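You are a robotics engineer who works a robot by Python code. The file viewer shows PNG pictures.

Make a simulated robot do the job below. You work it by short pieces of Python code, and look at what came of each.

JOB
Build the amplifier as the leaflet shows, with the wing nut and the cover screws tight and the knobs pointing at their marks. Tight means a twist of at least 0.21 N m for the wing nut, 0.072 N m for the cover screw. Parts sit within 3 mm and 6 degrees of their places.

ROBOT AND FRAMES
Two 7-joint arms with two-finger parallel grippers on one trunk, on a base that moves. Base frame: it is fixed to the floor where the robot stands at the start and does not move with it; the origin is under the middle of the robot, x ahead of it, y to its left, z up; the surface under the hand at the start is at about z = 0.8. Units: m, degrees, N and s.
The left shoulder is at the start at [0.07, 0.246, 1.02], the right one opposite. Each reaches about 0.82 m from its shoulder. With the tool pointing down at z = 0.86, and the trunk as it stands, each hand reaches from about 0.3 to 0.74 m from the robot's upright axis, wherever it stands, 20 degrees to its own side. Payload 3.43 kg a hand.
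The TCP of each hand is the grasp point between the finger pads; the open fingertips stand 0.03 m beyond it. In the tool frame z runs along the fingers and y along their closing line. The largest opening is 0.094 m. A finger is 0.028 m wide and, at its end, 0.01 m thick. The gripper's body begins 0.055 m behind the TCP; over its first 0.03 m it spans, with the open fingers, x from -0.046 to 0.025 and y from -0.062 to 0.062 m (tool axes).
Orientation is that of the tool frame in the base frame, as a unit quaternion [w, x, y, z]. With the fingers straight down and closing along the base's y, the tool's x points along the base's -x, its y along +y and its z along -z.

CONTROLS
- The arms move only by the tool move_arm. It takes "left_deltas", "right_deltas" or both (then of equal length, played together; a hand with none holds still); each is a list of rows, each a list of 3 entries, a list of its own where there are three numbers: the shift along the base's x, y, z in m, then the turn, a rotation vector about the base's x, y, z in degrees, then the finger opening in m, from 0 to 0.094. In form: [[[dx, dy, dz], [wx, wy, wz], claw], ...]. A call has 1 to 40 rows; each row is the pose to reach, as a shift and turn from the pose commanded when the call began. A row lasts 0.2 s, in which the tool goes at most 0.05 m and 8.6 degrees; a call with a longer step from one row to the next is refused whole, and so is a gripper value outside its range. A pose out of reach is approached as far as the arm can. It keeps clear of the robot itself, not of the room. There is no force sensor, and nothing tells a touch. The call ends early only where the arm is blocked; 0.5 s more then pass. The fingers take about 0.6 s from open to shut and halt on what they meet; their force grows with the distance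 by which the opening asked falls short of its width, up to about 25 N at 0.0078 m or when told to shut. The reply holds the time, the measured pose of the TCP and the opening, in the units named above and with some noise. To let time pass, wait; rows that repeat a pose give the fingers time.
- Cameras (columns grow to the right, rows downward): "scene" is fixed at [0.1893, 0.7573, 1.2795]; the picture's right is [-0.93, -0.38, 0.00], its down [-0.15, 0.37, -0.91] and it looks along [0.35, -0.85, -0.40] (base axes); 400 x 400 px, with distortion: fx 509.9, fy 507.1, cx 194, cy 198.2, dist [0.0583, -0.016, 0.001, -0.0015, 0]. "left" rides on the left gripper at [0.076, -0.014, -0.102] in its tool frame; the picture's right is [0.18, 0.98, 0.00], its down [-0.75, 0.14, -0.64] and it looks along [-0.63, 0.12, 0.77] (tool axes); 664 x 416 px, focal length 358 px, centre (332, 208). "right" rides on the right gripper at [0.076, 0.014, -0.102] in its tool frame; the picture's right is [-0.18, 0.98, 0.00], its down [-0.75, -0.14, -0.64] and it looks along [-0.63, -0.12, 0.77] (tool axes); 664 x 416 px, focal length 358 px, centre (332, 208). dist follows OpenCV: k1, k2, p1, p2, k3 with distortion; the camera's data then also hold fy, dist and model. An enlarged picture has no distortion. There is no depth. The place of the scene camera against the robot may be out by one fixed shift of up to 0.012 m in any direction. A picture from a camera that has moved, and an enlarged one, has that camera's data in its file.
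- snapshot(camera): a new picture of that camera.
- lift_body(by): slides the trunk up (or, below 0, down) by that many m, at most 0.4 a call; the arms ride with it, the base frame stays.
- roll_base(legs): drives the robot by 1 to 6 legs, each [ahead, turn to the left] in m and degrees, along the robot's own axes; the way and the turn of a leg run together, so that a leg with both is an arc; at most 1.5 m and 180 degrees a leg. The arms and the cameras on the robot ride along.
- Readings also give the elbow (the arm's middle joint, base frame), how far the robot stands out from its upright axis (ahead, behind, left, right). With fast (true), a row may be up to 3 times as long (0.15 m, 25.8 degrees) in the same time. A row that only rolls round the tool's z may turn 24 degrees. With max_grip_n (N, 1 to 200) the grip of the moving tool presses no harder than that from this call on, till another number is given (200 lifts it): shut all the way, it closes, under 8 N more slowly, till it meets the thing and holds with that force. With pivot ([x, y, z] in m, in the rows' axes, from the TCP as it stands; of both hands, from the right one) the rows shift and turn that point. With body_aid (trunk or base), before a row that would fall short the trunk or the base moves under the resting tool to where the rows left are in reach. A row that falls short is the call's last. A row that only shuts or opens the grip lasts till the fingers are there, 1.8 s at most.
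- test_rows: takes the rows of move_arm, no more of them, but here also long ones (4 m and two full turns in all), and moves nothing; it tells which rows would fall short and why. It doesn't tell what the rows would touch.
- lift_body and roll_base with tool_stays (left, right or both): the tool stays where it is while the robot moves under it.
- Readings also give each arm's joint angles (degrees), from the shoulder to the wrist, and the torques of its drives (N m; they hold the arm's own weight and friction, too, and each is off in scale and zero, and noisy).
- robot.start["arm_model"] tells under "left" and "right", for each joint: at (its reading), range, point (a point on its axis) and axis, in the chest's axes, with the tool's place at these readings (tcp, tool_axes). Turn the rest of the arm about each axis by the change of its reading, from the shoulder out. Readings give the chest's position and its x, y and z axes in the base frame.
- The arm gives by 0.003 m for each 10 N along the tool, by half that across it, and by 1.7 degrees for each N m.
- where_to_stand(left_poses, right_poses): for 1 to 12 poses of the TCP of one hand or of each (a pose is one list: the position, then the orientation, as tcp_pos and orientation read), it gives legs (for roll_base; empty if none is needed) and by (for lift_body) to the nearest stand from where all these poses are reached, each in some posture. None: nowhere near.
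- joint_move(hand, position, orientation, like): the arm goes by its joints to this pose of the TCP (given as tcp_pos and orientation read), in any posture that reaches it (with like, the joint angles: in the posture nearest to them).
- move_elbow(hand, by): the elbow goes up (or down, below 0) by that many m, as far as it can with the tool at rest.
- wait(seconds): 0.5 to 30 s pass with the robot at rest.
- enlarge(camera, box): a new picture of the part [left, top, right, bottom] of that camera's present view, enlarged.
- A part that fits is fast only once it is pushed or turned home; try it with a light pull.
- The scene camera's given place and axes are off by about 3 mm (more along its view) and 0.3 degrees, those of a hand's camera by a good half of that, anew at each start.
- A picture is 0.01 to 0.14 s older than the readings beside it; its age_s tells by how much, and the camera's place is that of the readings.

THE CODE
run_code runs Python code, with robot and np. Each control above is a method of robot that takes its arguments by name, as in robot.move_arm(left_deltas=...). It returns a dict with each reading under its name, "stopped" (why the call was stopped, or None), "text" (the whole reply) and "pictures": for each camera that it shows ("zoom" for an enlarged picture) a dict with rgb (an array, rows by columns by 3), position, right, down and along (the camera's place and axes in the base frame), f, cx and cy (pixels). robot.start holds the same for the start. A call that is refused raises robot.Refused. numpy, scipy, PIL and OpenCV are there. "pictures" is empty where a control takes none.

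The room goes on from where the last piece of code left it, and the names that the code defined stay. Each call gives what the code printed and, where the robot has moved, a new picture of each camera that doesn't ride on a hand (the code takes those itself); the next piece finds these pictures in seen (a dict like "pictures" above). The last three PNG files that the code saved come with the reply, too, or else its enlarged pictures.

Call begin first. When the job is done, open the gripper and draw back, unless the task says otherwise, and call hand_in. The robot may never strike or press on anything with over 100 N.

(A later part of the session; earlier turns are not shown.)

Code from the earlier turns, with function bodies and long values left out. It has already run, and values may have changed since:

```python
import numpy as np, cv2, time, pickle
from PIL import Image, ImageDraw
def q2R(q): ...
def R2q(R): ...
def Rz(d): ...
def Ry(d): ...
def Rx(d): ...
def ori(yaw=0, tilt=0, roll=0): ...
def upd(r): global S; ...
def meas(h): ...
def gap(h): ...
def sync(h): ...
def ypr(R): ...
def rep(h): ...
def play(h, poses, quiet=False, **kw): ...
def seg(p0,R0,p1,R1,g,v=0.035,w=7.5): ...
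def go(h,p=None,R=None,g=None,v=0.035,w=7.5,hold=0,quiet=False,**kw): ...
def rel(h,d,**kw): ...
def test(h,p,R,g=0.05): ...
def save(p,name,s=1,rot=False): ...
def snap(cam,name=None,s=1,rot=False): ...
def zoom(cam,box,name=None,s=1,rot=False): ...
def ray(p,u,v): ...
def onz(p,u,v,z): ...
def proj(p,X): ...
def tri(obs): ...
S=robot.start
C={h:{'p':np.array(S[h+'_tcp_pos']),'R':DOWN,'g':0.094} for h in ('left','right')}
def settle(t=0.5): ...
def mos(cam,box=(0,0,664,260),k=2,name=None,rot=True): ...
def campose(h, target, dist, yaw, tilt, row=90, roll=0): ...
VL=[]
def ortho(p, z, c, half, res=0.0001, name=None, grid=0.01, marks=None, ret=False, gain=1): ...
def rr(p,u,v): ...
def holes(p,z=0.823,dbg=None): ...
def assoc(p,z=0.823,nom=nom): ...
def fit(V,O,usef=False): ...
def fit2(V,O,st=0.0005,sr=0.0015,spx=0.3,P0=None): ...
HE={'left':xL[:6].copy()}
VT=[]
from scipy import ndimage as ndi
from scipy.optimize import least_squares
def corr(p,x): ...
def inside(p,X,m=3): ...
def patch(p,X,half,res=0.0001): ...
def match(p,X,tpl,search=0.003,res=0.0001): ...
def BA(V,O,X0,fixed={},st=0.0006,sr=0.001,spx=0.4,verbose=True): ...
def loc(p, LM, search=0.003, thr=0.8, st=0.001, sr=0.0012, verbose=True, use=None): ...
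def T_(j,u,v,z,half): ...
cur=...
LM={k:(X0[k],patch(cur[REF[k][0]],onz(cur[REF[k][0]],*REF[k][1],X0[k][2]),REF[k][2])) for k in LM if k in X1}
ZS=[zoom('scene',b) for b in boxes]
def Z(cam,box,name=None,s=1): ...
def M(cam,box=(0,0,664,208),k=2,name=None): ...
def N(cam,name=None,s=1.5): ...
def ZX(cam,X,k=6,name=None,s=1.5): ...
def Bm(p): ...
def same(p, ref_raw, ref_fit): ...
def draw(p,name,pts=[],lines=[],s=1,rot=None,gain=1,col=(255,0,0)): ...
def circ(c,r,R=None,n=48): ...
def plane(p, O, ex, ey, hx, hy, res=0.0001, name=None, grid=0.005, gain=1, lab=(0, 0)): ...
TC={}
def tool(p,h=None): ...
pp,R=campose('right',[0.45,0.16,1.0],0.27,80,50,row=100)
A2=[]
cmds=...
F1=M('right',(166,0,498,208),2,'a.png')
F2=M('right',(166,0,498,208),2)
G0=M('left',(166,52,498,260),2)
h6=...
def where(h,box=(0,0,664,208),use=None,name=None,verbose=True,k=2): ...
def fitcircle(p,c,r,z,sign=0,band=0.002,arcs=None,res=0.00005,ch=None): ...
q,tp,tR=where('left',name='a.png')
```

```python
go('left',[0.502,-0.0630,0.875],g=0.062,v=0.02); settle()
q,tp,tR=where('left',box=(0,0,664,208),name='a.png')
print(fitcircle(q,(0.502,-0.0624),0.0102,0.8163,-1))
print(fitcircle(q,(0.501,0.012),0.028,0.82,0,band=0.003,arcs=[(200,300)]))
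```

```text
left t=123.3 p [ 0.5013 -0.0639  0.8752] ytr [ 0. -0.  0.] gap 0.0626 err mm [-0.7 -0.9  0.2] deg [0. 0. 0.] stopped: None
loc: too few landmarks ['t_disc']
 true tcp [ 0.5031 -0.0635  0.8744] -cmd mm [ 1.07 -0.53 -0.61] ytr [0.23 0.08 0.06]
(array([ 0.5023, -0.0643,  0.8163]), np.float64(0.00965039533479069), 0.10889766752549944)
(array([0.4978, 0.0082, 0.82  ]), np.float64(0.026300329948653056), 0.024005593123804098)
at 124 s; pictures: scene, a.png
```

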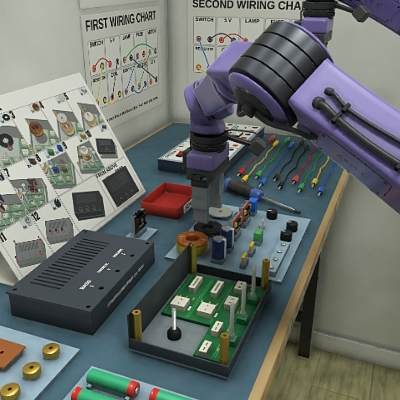

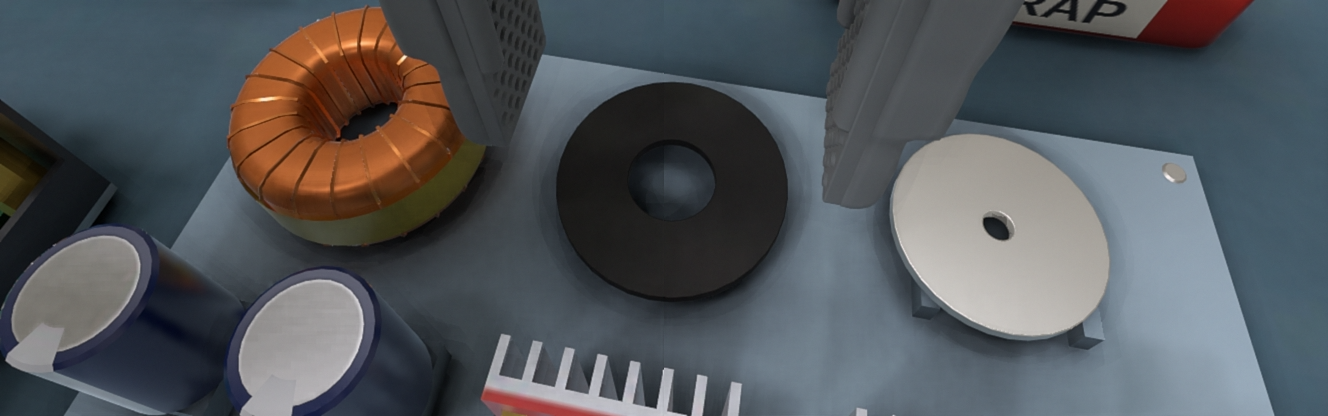

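```python
c,r,e=fitcircle(q,(0.5025,-0.063),0.028,0.8163,1); print(c,r,e,(c-tp)*1000)
d=c-tp
go('left',[C['left']['p'][0]+d[0],C['left']['p'][1]+d[1],0.8405],v=0.01); settle()
q,tp,tR=where('left',verbose=False)
c,r,e=fitcircle(q,(0.5025,-0.063),0.028,0.8163,1,arcs=[(-35,35),(130,230)]); print(c,r,e,(c-tp)*1000)
z=ZX('scene',[0.502,-0.062,0.82],6,'b.png',2)
save(q,'a.png',1,True)
```

```text
[ 0.5028 -0.0637  0.8163] 0.027896192379878695 0.06349285795845955 [ -0.2956  -0.1395 -58.0928]
left t=125.1 p [ 0.502  -0.062   0.8408] ytr [ 0. -0.  0.] gap 0.0626 err mm [0.3 1.1 0.3] deg [0. 0. 0.] stopped: None
[ 0.5019 -0.0633  0.8163] 0.02842787042238385 0.06612159151273347 [  0.0654  -0.3476 -24.6562]
at 126 s; pictures: scene, b.png, a.png
```

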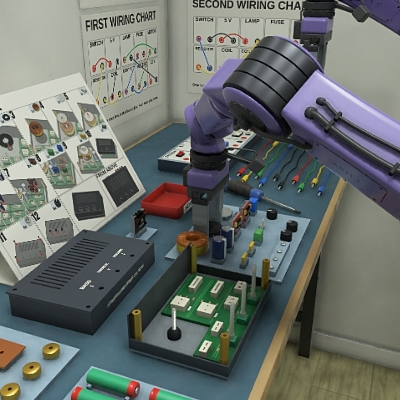

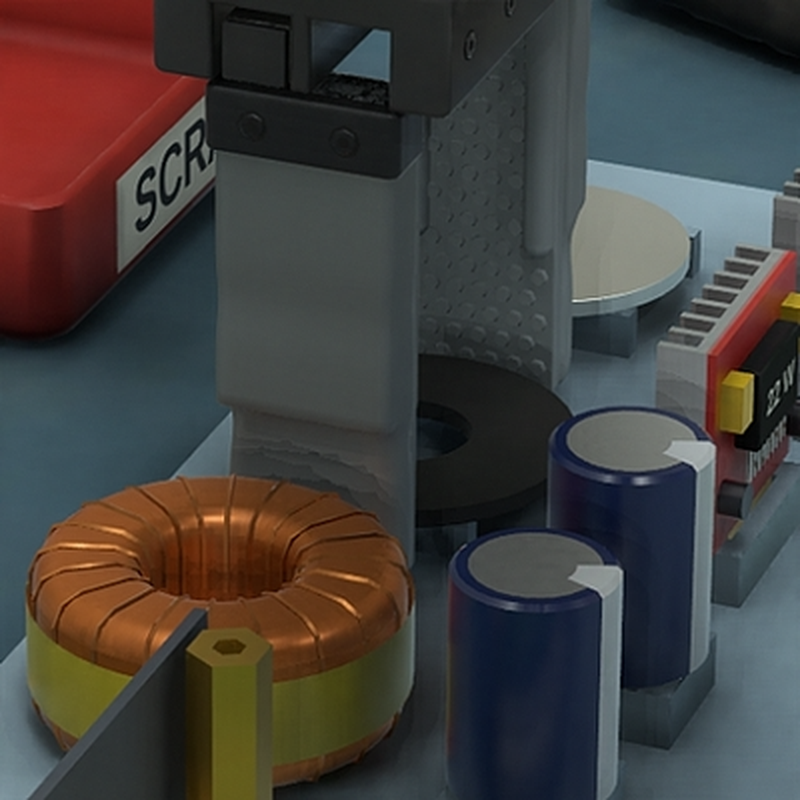

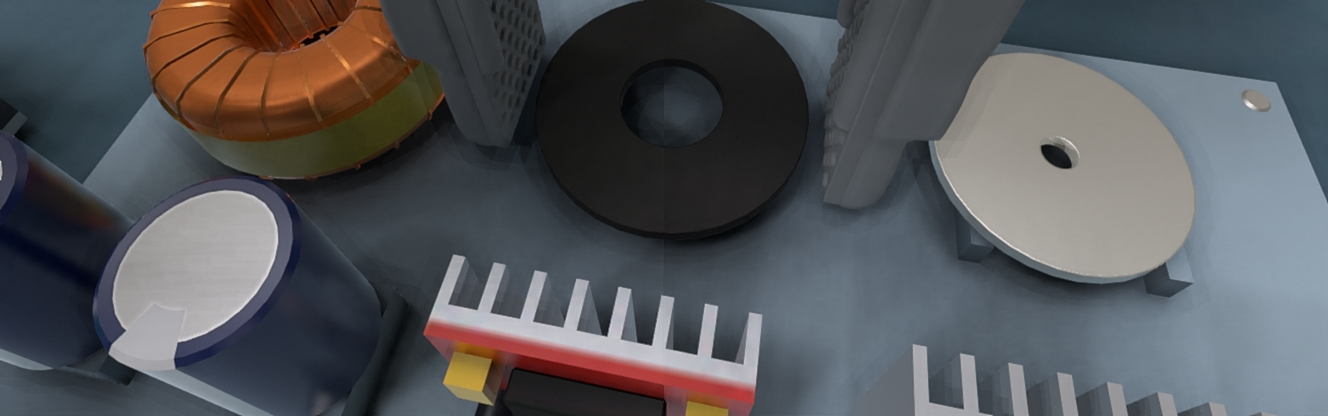

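```python
go('left',g=0.0,max_grip_n=12); settle(); print(gap('left'))
rel('left',[0,0,0.015],v=0.005); rel('left',[0,0,0.075],v=0.025); settle()
q,tp,tR=where('left',verbose=False,name='a.png',box=(0,0,664,312))
print(fitcircle(q,tp,0.028,tp[2]-0.0245,0,arcs=[(-35,35),(130,230)]),tp)
z=ZX('scene',tp-[0,0,0.02],6,'b.png',2)
```

```text
left t=126.5 p [ 0.5018 -0.0616  0.8405] ytr [ 0. -0.  0.] gap 0.055 err mm [0.1 1.5 0. ] deg [0. 0. 0.] stopped: None
0.055
left t=128.1 p [ 0.501  -0.0623  0.8562] ytr [ 0.   -0.    0.11] gap 0.055 err mm [-0.7  0.8  0.7] deg [0.11 0.   0.  ] stopped: None
left t=129.2 p [ 0.5019 -0.0628  0.9305] ytr [ 0. -0.  0.] gap 0.055 err mm [0.2 0.3 0. ] deg [0. 0. 0.] stopped: None
(array([ 0.5023, -0.0625,  0.9064]), np.float64(0.02859004258471115), 0.13199522905071176) [ 0.5015 -0.0624  0.9309]
at 130 s; pictures: scene, a.png, b.png
```

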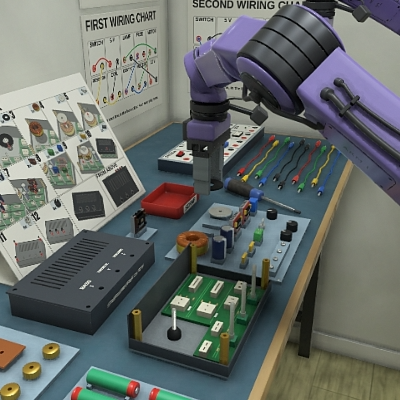

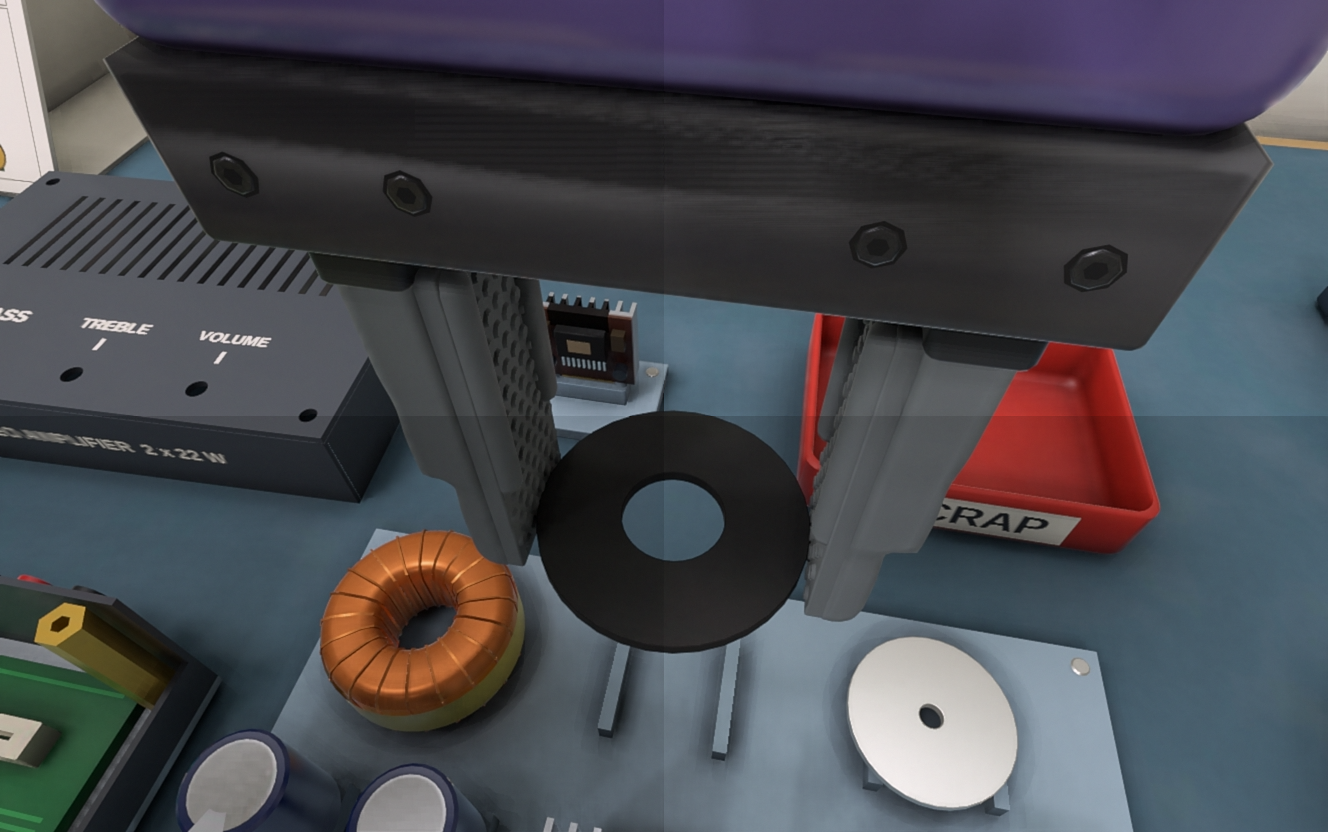

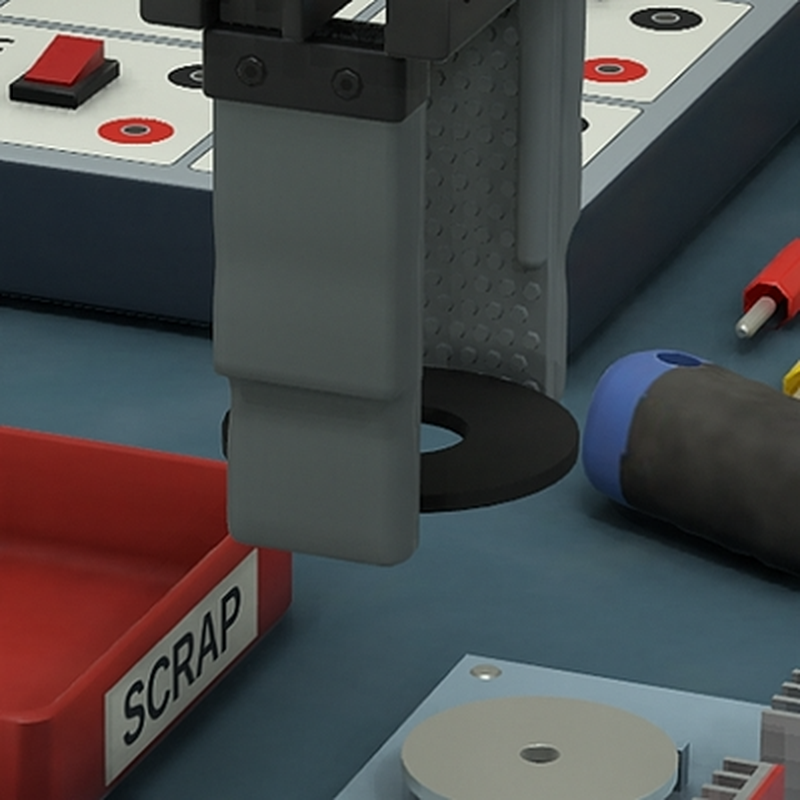

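```python
BOLT=np.array([0.4327,0.2433,0.8527])
zs=corr(ZS[3],HE['scene'])
d=BOLT-zs['position']; d[2]=0; d/=np.linalg.norm(d); ex=np.cross(d,[0,0,1])
plane(zs,[BOLT[0],BOLT[1],0.83],ex,(0,0,1),0.03,0.035,0.0001,'a.png',lab=(0,830),gain=1.5)
plane(zs,[0.45,0.2875,0.83],(-1,0,0),(0,0,1),0.04,0.04,0.0001,'b.png',lab=(0,830),gain=1.5)
go('left',[0.44,0.10,0.95]); go('left',[BOLT[0],BOLT[1],0.95]); go('left',[BOLT[0],BOLT[1],0.895],v=0.02); settle()
q,tp,tR=where('left',name='c.png')
```

```text
left t=131.5 p [0.4403 0.0987 0.9498] ytr [ 0. -0.  0.] gap 0.055 err mm [ 0.3 -1.3 -0.2] deg [0. 0. 0.] stopped: None
left t=133.1 p [0.4328 0.2435 0.9513] ytr [ 0. -0.  0.] gap 0.055 err mm [0.1 0.2 1.3] deg [0. 0. 0.] stopped: None
left t=134.3 p [0.433  0.2431 0.8954] ytr [ 0. -0.  0.] gap 0.055 err mm [ 0.3 -0.2  0.4] deg [0. 0. 0.] stopped: None
loc n=13/13 med 0.31 px dpos mm [-0.09 -0.12  0.46] deg [-0.05  0.04 -0.01]
 true tcp [0.4323 0.2429 0.8954] -cmd mm [-0.45 -0.36  0.4 ] ytr [0.14 0.05 0.  ]
at 135 s; pictures: scene, a.png, b.png, c.png
```

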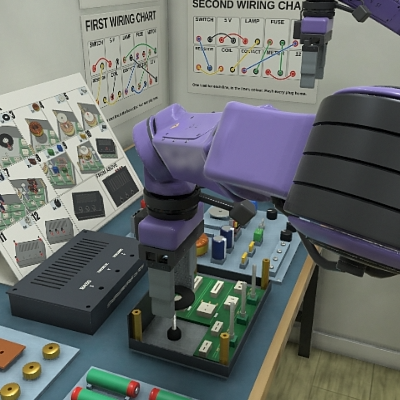

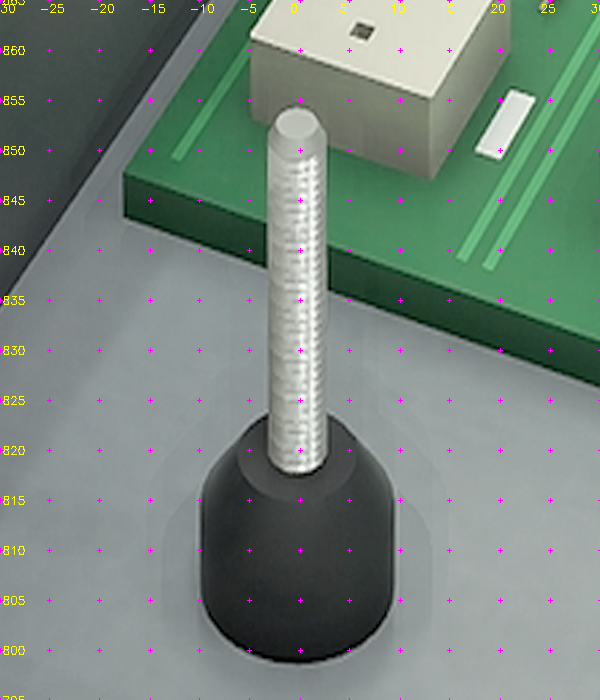

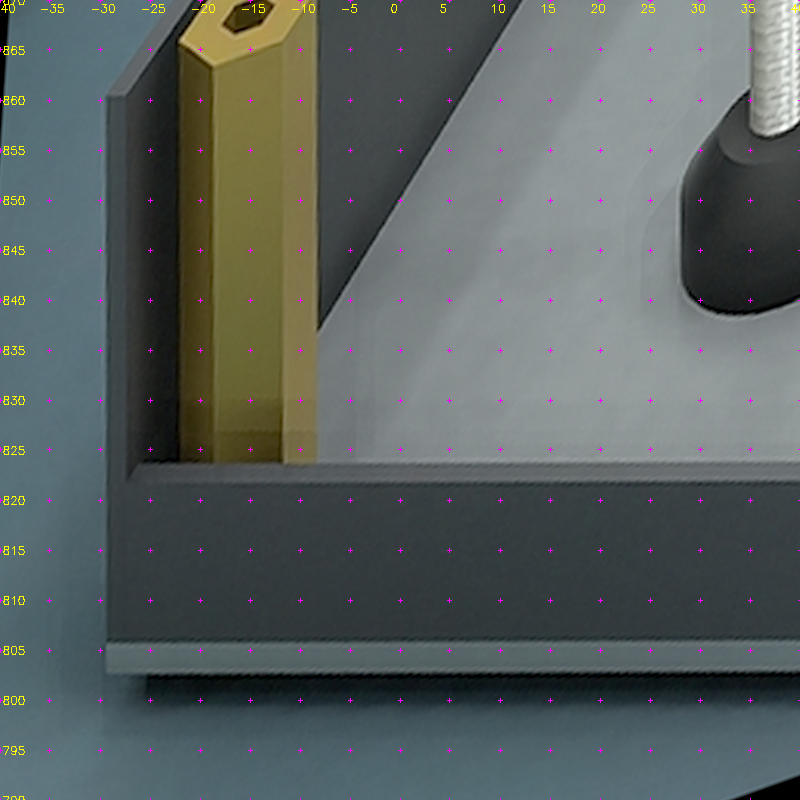

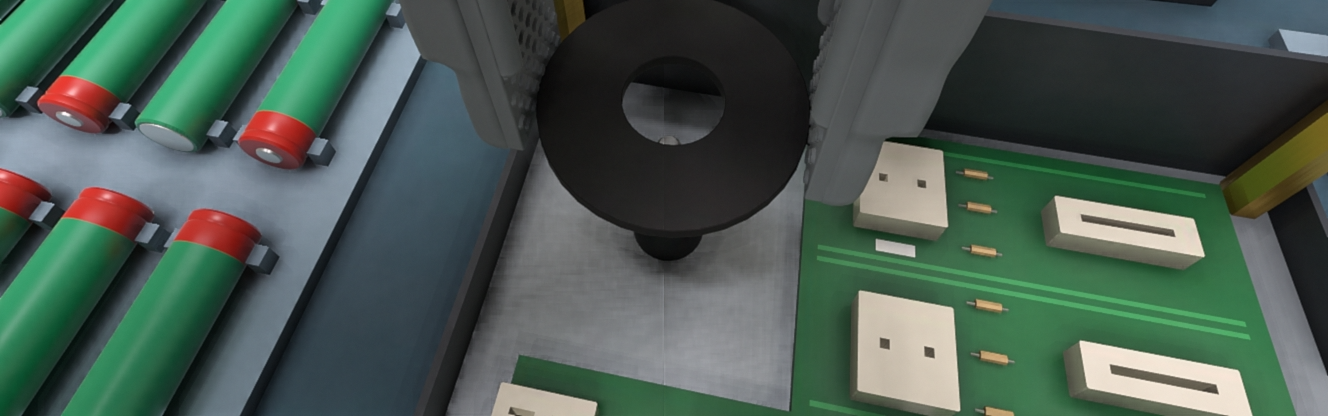

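```python
go('left',[BOLT[0]+0.0002,BOLT[1]+0.0003,0.852],v=0.01); settle()
q,tp,tR=where('left',name='a.png')
d=BOLT-tp
go('left',[C['left']['p'][0]+d[0],C['left']['p'][1]+d[1],0.8422],v=0.003); settle()
q,tp,tR=where('left',name='b.png')
z=ZX('scene',[BOLT[0],BOLT[1],0.82],6,'c.png',2)
```

```text
left t=136.3 p [0.4314 0.244  0.8531] ytr [ 0. -0.  0.] gap 0.055 err mm [-1.5  0.4  1.1] deg [0. 0. 0.] stopped: None
loc n=15/16 med 0.37 px dpos mm [-1.52  0.8   0.12] deg [-0.11  0.06 -0.05]
 true tcp [0.432  0.2434 0.8527] -cmd mm [-0.92 -0.24  0.73] ytr [0.22 0.15 0.11]
left t=137.9 p [0.4328 0.2442 0.8424] ytr [ 0. -0.  0.] gap 0.055 err mm [-0.8  0.7  0.2] deg [0. 0. 0.] stopped: None
loc n=14/15 med 0.38 px dpos mm [-1.22 -0.98  0.66] deg [-0.06  0.05 -0.09]
 true tcp [0.4323 0.2434 0.8425] -cmd mm [-1.32 -0.18  0.3 ] ytr [0.23 0.1  0.09]
at 138 s; pictures: scene, a.png, b.png, c.png
```

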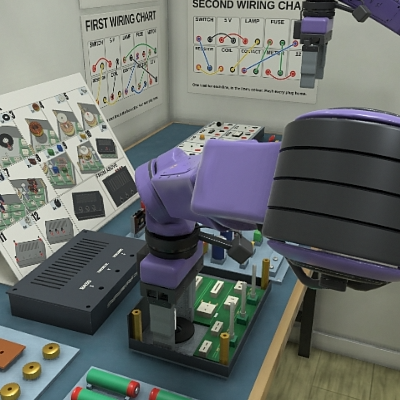

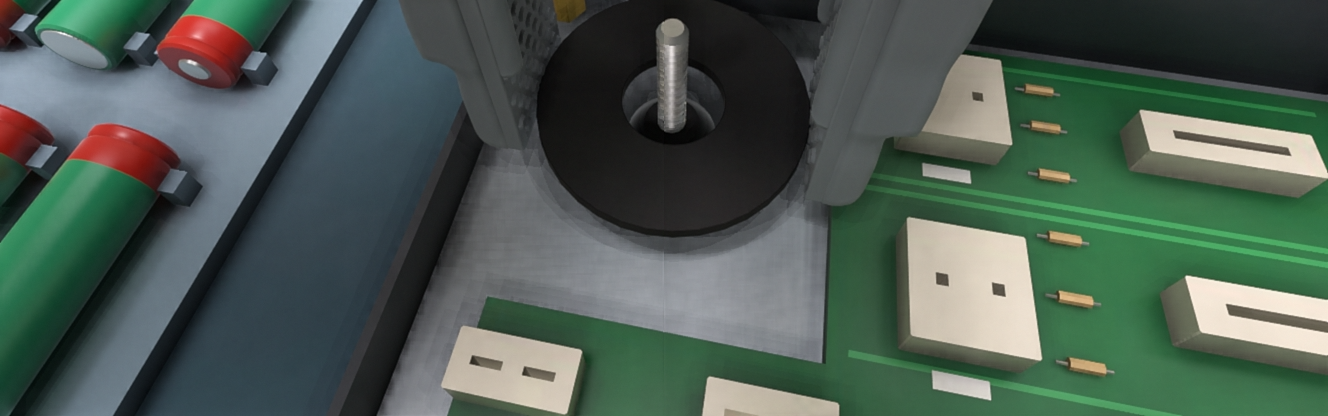

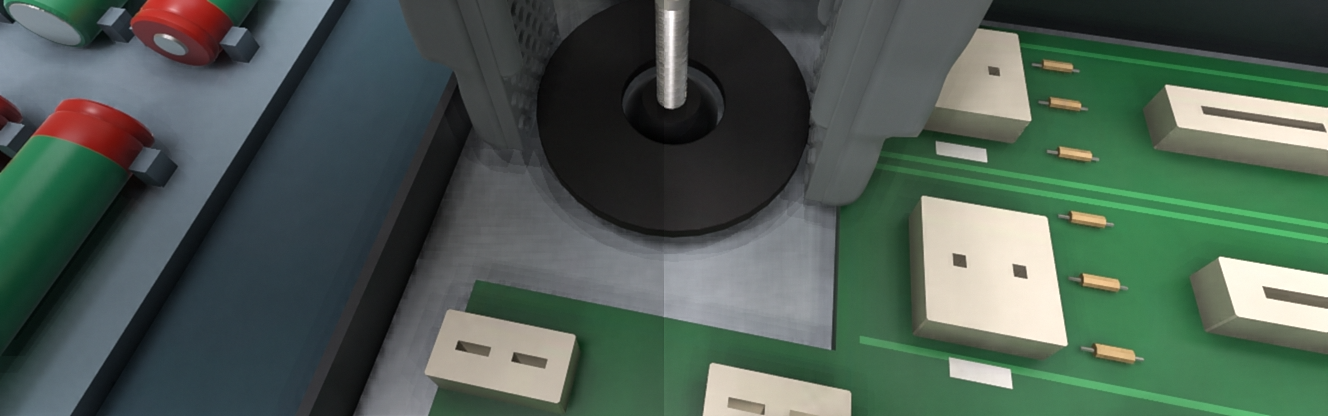

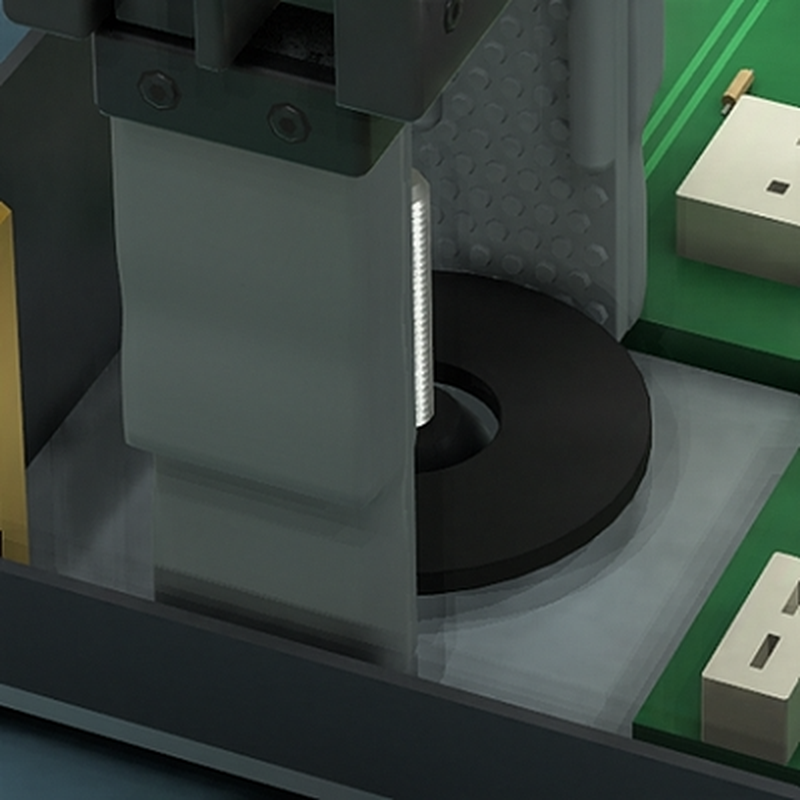

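```python
go('left',g=0.0585,hold=2); settle()
rel('left',[0,0,0.02],v=0.005); rel('left',[0,0,0.07],v=0.025); settle()
q,tp,tR=where('left',name='b.png')
z=ZX('scene',[BOLT[0],BOLT[1],0.82],6,'c.png',2)
print(fitcircle(q,BOLT,0.028,0.8085,1))
```

```text
left t=139.4 p [0.433  0.2443 0.842 ] ytr [ 0. -0.  0.] gap 0.0587 err mm [-0.6  0.8 -0.2] deg [0. 0. 0.] stopped: None
left t=141.2 p [0.433  0.2448 0.863 ] ytr [ 0. -0.  0.] gap 0.0587 err mm [-0.6  1.3  0.8] deg [0. 0. 0.] stopped: None
left t=142.2 p [0.4321 0.2454 0.9327] ytr [ 0.11  0.11 -0.  ] gap 0.0587 err mm [-1.5  1.9  0.5] deg [ 0.   -0.11  0.11] stopped: None
loc n=15/15 med 0.20 px dpos mm [-0.17  0.22  0.3 ] deg [-0.08  0.    0.07]
 true tcp [0.433  0.2442 0.932 ] -cmd mm [-0.63  0.7  -0.15] ytr [ 0.13  0.05 -0.01]
(array([0.4332, 0.2433, 0.8085]), np.float64(0.028098778938095374), 0.08149030033348728)
at 143 s; pictures: scene, b.png, c.png
```

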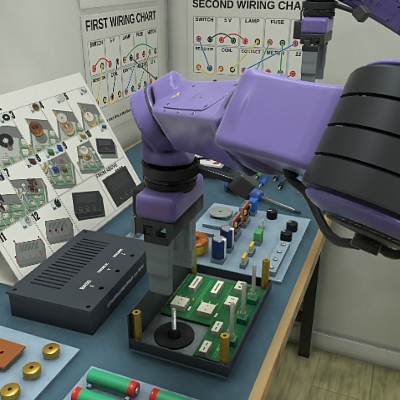

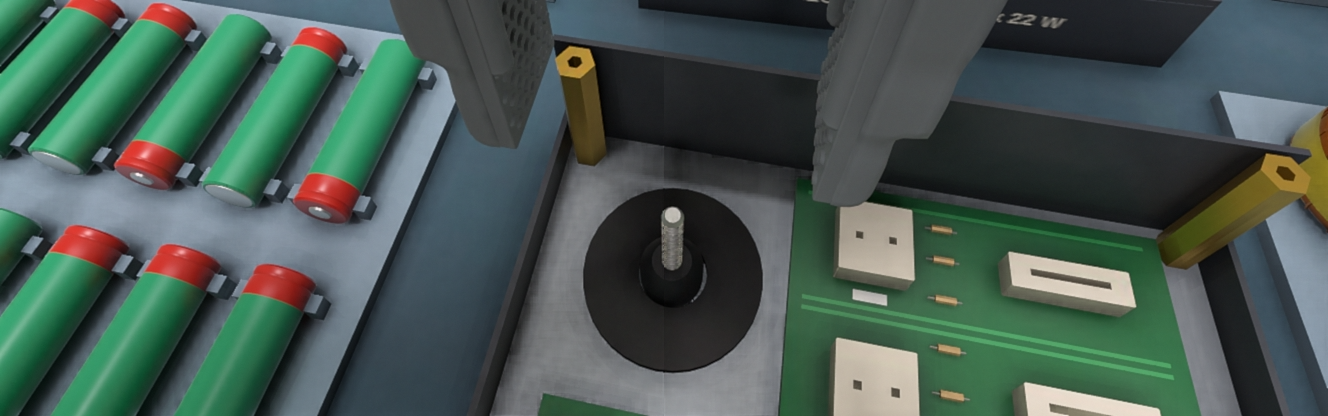

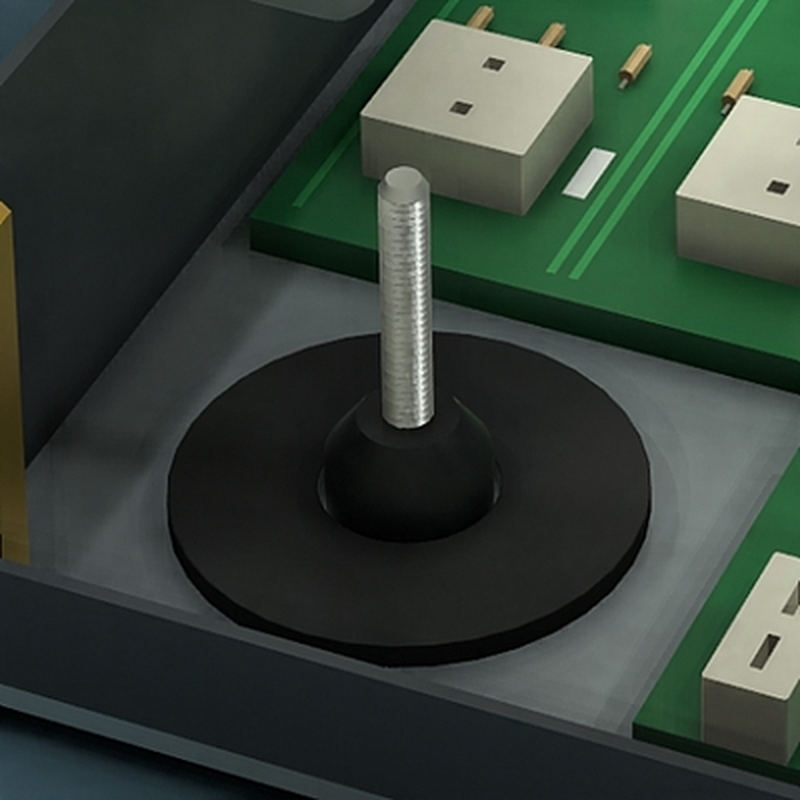

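```python
go('left',[0.46,0.12,0.96],g=0.07); go('left',[0.502,0.014,0.95]); go('left',[0.502,0.014,0.90]); settle()
q,tp,tR=where('left')
ims=[ortho(p,0.829,(0.502,0.014),0.036,0.00015,marks=[(0.502,0.014,0.028)]) for p in (q,cur[12],cur[16],cur[15])]
Image.fromarray(np.vstack([np.hstack(ims[:2]),np.hstack(ims[2:])])).save('a.png')
z=ZX('scene',[0.502,0.014,0.82],6)
d=np.array([0.502,0.014,0.82])-z['position']; d[2]=0; d/=np.linalg.norm(d); ex=np.cross(d,[0,0,1])
plane(z,[0.502,0.014,0.82],ex,(0,0,1),0.04,0.035,0.0001,'b.png',lab=(0,820),gain=1.3)
```

```text
left t=144.1 p [0.4593 0.1206 0.9591] ytr [ 0.11 -0.    0.  ] gap 0.0697 err mm [-0.7  0.6 -0.9] deg [0.   0.   0.11] stopped: None
left t=145.5 p [0.5016 0.0144 0.9501] ytr [ 0.   -0.23  0.11] gap 0.0697 err mm [-0.4  0.4  0.1] deg [0.11 0.23 0.  ] stopped: None
left t=146.5 p [0.5022 0.0156 0.9007] ytr [ 0.   -0.11  0.  ] gap 0.0697 err mm [0.2 1.6 0.7] deg [0.   0.11 0.  ] stopped: None
loc n=5/5 med 0.13 px dpos mm [-1.86  1.57  0.16] deg [ 0.01  0.01 -0.05]
 true tcp [0.5014 0.0147 0.9006] -cmd mm [-0.58  0.7   0.64] ytr [0.16 0.08 0.03]
at 147 s; pictures: scene, a.png, b.png
```

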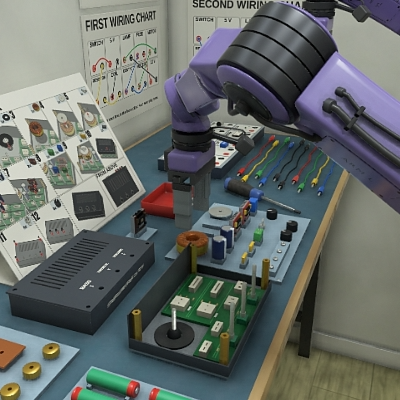

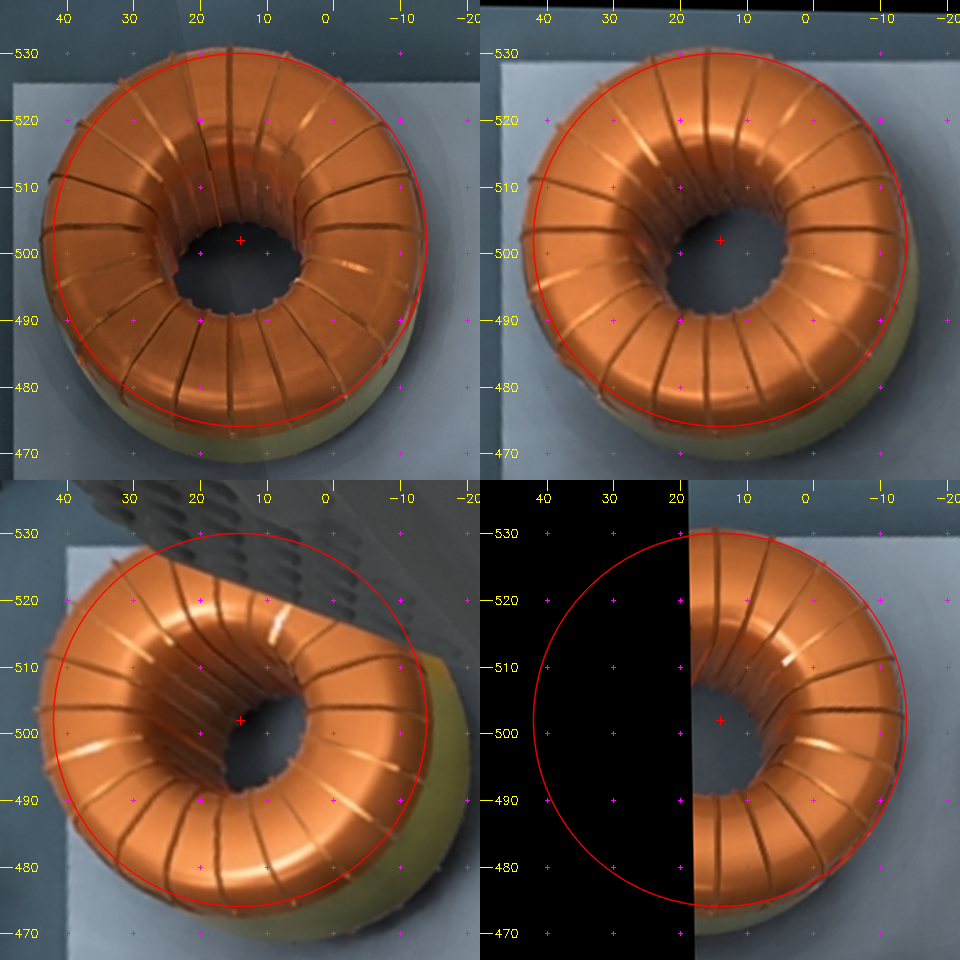

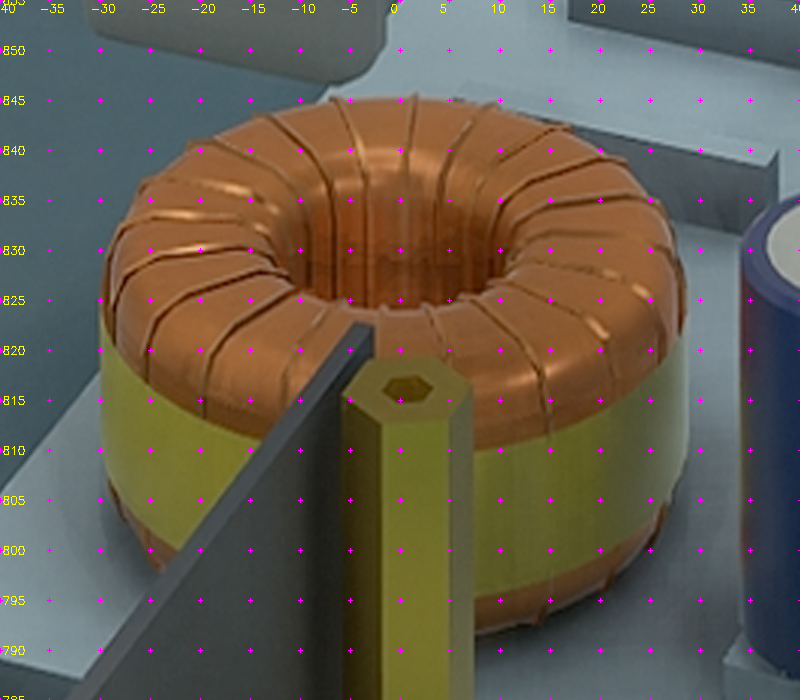

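```python
go('left',[0.5028,0.0146,0.846],v=0.01); settle()
q,tp,tR=where('left',name='a.png')
go('left',g=0.0,max_grip_n=25); settle()
q,tp,tR=where('left')
TOR=np.array([0.5025,0.015,0.806])-tp; print(TOR)
g0=patch(q,tp+[0,0,-0.014],0.03)
rel('left',[0,0,0.015],v=0.005); rel('left',[0,0,0.09],v=0.025); settle()
q,tp,tR=where('left',name='b.png')
z=ZX('scene',tp-[0,0,0.02],6,'c.png',2)
```

```text
left t=148.8 p [0.5018 0.0145 0.8468] ytr [ 0.   -0.11  0.  ] gap 0.0697 err mm [-1.  -0.1  0.8] deg [0.   0.11 0.  ] stopped: None
loc: too few landmarks ['so_BR']
 true tcp [0.5031 0.0148 0.8464] -cmd mm [0.31 0.17 0.42] ytr [0.12 0.02 0.03]
left t=150.3 p [0.5021 0.0142 0.8467] ytr [ 0.11 -0.   -0.23] gap 0.0584 err mm [-0.7 -0.4  0.7] deg [-0.23  0.    0.11] stopped: None
loc: too few landmarks ['so_BR']
 true tcp [0.5032 0.0147 0.8464] -cmd mm [0.41 0.08 0.4 ] ytr [ 0.12  0.03 -0.03]
[-0.0007  0.0003 -0.0404]
left t=152.0 p [0.5025 0.0155 0.8615] ytr [ 0.11 -0.11 -0.11] gap 0.0584 err mm [-0.3  0.9  0.5] deg [-0.11  0.11  0.11] stopped: None
left t=153.3 p [0.5023 0.0158 0.9513] ytr [ 0.11 -0.11 -0.11] gap 0.0584 err mm [-0.5  1.2  0.3] deg [-0.11  0.11  0.11] stopped: None
loc n=7/7 med 0.14 px dpos mm [-0.23  1.25  0.39] deg [-0.01  0.02  0.04]
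 true tcp [0.503  0.0152 0.9509] -cmd mm [ 0.21  0.6  -0.14] ytr [ 0.16 -0.   -0.01]
at 154 s; pictures: scene, a.png, b.png, c.png
```

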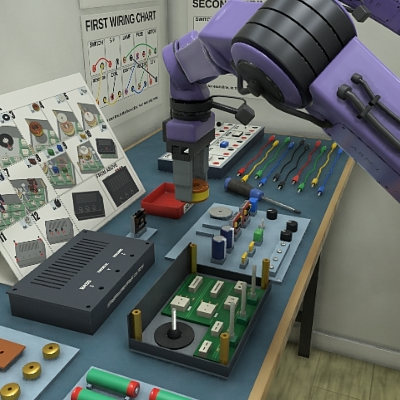

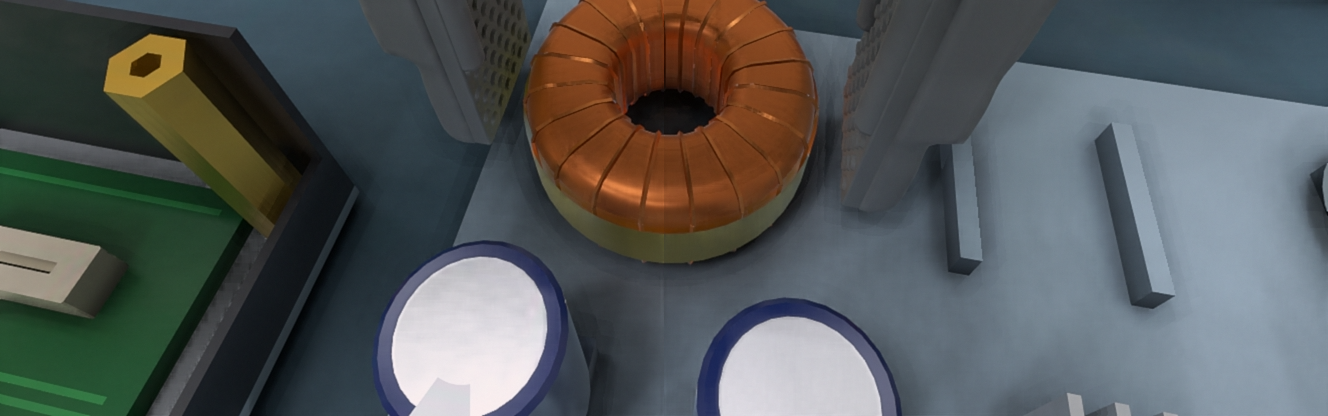

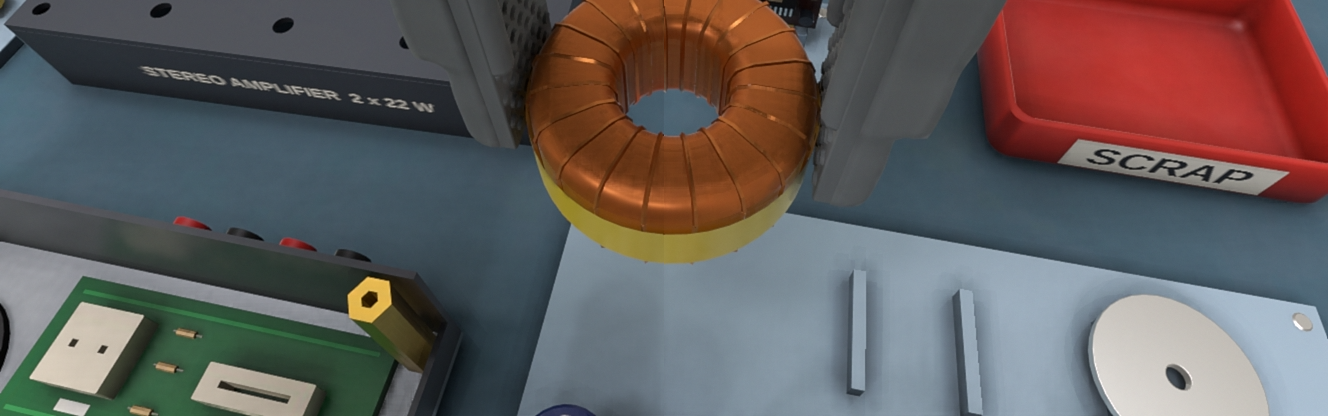

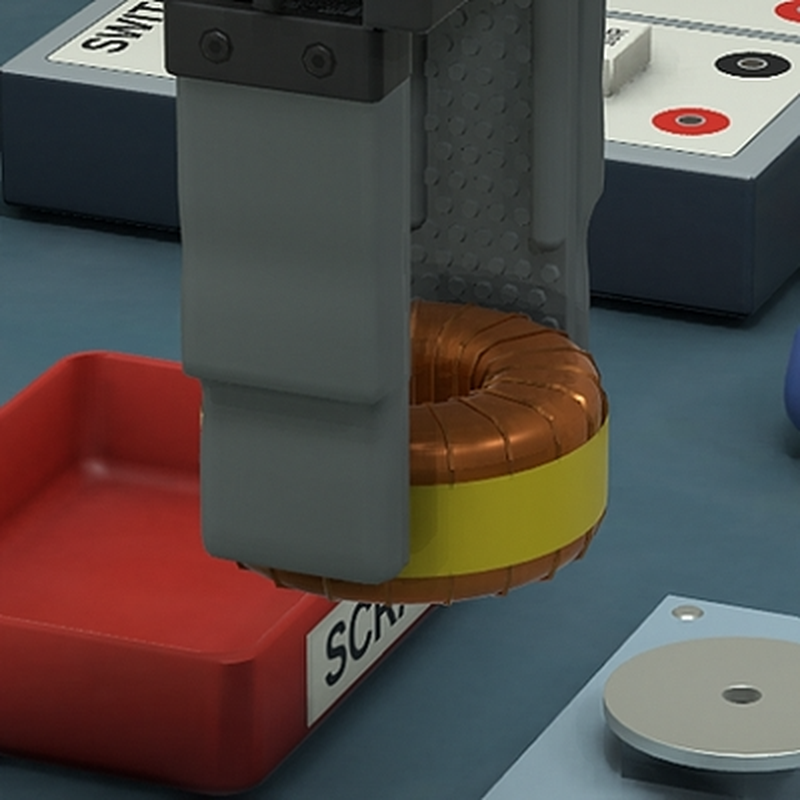

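```python
h7=r'''
def servo(h,target,axes=(0,1),tol=0.00015,n=4,use=None,R=None,**kw):
    # bring the true TCP (by landmarks) to target along the given axes
    for i in range(n+1):
        settle(); q,tp,tR=where(h,use=use,verbose=False,**kw)
        d=np.zeros(3); 
        for a in axes: d[a]=target[a]-tp[a]
        print('  servo n=%s tcp'%q.get('nlm'),np.round(tp,5),'ytr',np.round(ypr(tR),2),'off mm',np.round((np.array(target)-tp)*1000,2))
        if 'nlm' not in q or np.abs(d).max()<tol or i==n: break
        rel(h,d,quiet=True)
    return q,tp,tR
'''
open('helpers.py','a').write(h7); exec(h7)
go('left',[0.44,0.15,0.96]); go('left',[BOLT[0],BOLT[1],0.96]); go('left',[BOLT[0]+0.0005,BOLT[1],0.90],v=0.02); go('left',[BOLT[0]+0.0005,BOLT[1],0.865],v=0.01)
q,tp,tR=servo('left',[BOLT[0]+0.0003,BOLT[1],0.865])
draw(q,'a.png',lines=[[tp,tp-[0,0,0.05]]])
ortho(q,tp[2]-0.0404+0.026,tp,0.035,0.0001,'b.png',marks=[(tp[0],tp[1],0.0105),(tp[0],tp[1],0.022)])
```

```text
left t=155.4 p [0.4382 0.1491 0.9585] ytr [ 0.11 -0.   -0.23] gap 0.0584 err mm [-1.8 -0.9 -1.5] deg [-0.23  0.    0.11] stopped: None
left t=156.6 p [0.4329 0.2423 0.9612] ytr [ 0.11 -0.11 -0.23] gap 0.0584 err mm [ 0.2 -1.   1.2] deg [-0.23  0.11  0.11] stopped: None
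left t=158.0 p [0.4329 0.2443 0.8997] ytr [ 0.11 -0.   -0.11] gap 0.0584 err mm [-0.3  1.  -0.3] deg [-0.11  0.    0.11] stopped: None
left t=159.4 p [0.4319 0.2426 0.8649] ytr [ 0.11 -0.11 -0.23] gap 0.0584 err mm [-1.3 -0.7 -0.1] deg [-0.23  0.11  0.11] stopped: None
  servo n=14 tcp [0.4328 0.243  0.8648] ytr [ 0.2   0.08 -0.02] off mm [0.23 0.32 0.23]
  servo n=14 tcp [0.4328 0.243  0.8649] ytr [ 0.2   0.09 -0.02] off mm [0.2  0.33 0.15]
  servo n=13 tcp [0.4331 0.2439 0.8652] ytr [ 0.2   0.12 -0.01] off mm [-0.09 -0.57 -0.23]
  servo n=13 tcp [0.4331 0.2438 0.8652] ytr [0.2  0.11 0.  ] off mm [-0.09 -0.54 -0.21]
  servo n=13 tcp [0.4332 0.2431 0.8648] ytr [ 0.21  0.08 -0.01] off mm [-0.21  0.22  0.25]
at 164 s; pictures: scene, a.png, b.png
```

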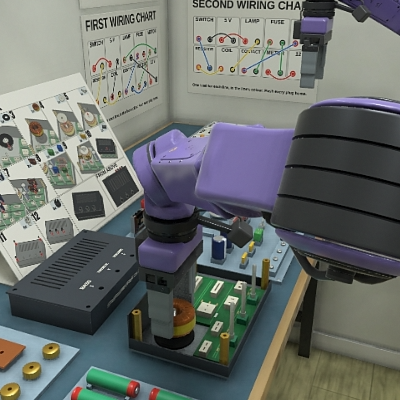

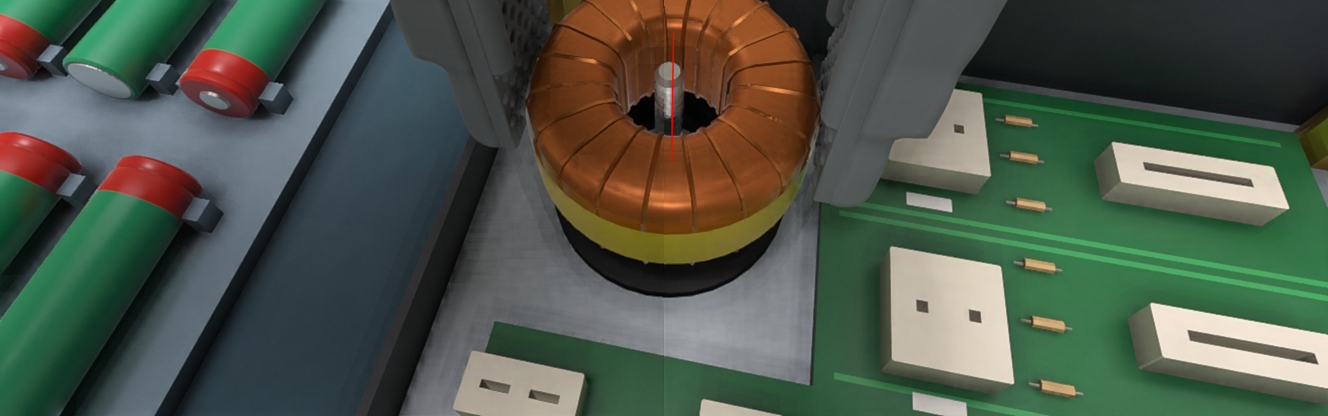

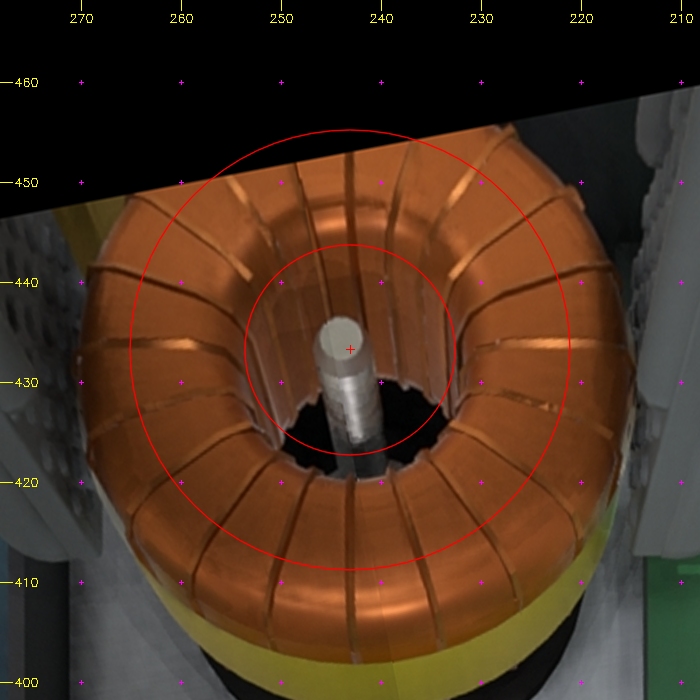

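```python
BOLT=np.array([0.4329,0.2438,0.8527])
p=C['left']['p']; go('left',[p[0],p[1]+0.0006,0.855],v=0.003); settle()
q,tp,tR=where('left')
p=C['left']['p']; go('left',[p[0],p[1],0.8488],v=0.002); settle()
q,tp,tR=where('left',name='a.png'); print(S['left_joint torques'])
go('left',g=0.062,hold=2); settle()
q,tp,tR=where('left',name='b.png')
rel('left',[0,0,0.02],v=0.005); rel('left',[0,0,0.07],v=0.025); settle()
z=ZX('scene',[BOLT[0],BOLT[1],0.83],6,'c.png',2)
```

```text
left t=165.0 p [0.4339 0.2438 0.8543] ytr [ 0.11 -0.11 -0.23] gap 0.0584 err mm [ 0.5  0.4 -0.7] deg [-0.23  0.11  0.11] stopped: None
loc n=14/15 med 0.30 px dpos mm [-0.2   1.37 -0.5 ] deg [-0.13  0.14 -0.04]
 true tcp [0.4332 0.2441 0.8549] -cmd mm [-0.29  0.65 -0.14] ytr [ 0.21  0.07 -0.02]
left t=166.6 p [0.4338 0.2441 0.8515] ytr [ 0.11 -0.   -0.23] gap 0.0584 err mm [0.4 0.7 2.7] deg [-0.23  0.    0.11] stopped: None
loc n=14/14 med 0.30 px dpos mm [-0.77  0.37  0.27] deg [-0.34  0.14 -0.06]
 true tcp [0.4327 0.2438 0.8503] -cmd mm [-0.75  0.35  1.5 ] ytr [0.22 0.18 0.03]
[10.79, -2.68, 7.28, -0.8, 0.31, -0.25, 0.04]
left t=168.0 p [0.4317 0.2436 0.8485] ytr [ 0.11 -0.   -0.11] gap 0.0624 err mm [-1.7  0.2 -0.3] deg [-0.11  0.    0.11] stopped: None
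loc n=14/14 med 0.33 px dpos mm [-0.13 -0.86 -1.05] deg [-0.15  0.02 -0.01]
 true tcp [0.4327 0.2435 0.849 ] -cmd mm [-0.78  0.02  0.24] ytr [ 0.21  0.09 -0.02]
left t=169.7 p [0.4332 0.244  0.869 ] ytr [ 0.11 -0.   -0.11] gap 0.0624 err mm [-0.2  0.6  0.2] deg [-0.11  0.    0.11] stopped: None
left t=170.7 p [0.4323 0.2436 0.9387] ytr [ 0.11  0.11 -0.23] gap 0.0624 err mm [-1.1  0.2 -0.1] deg [-0.23 -0.11  0.11] stopped: None
at 171 s; pictures: scene, a.png, b.png, c.png
```

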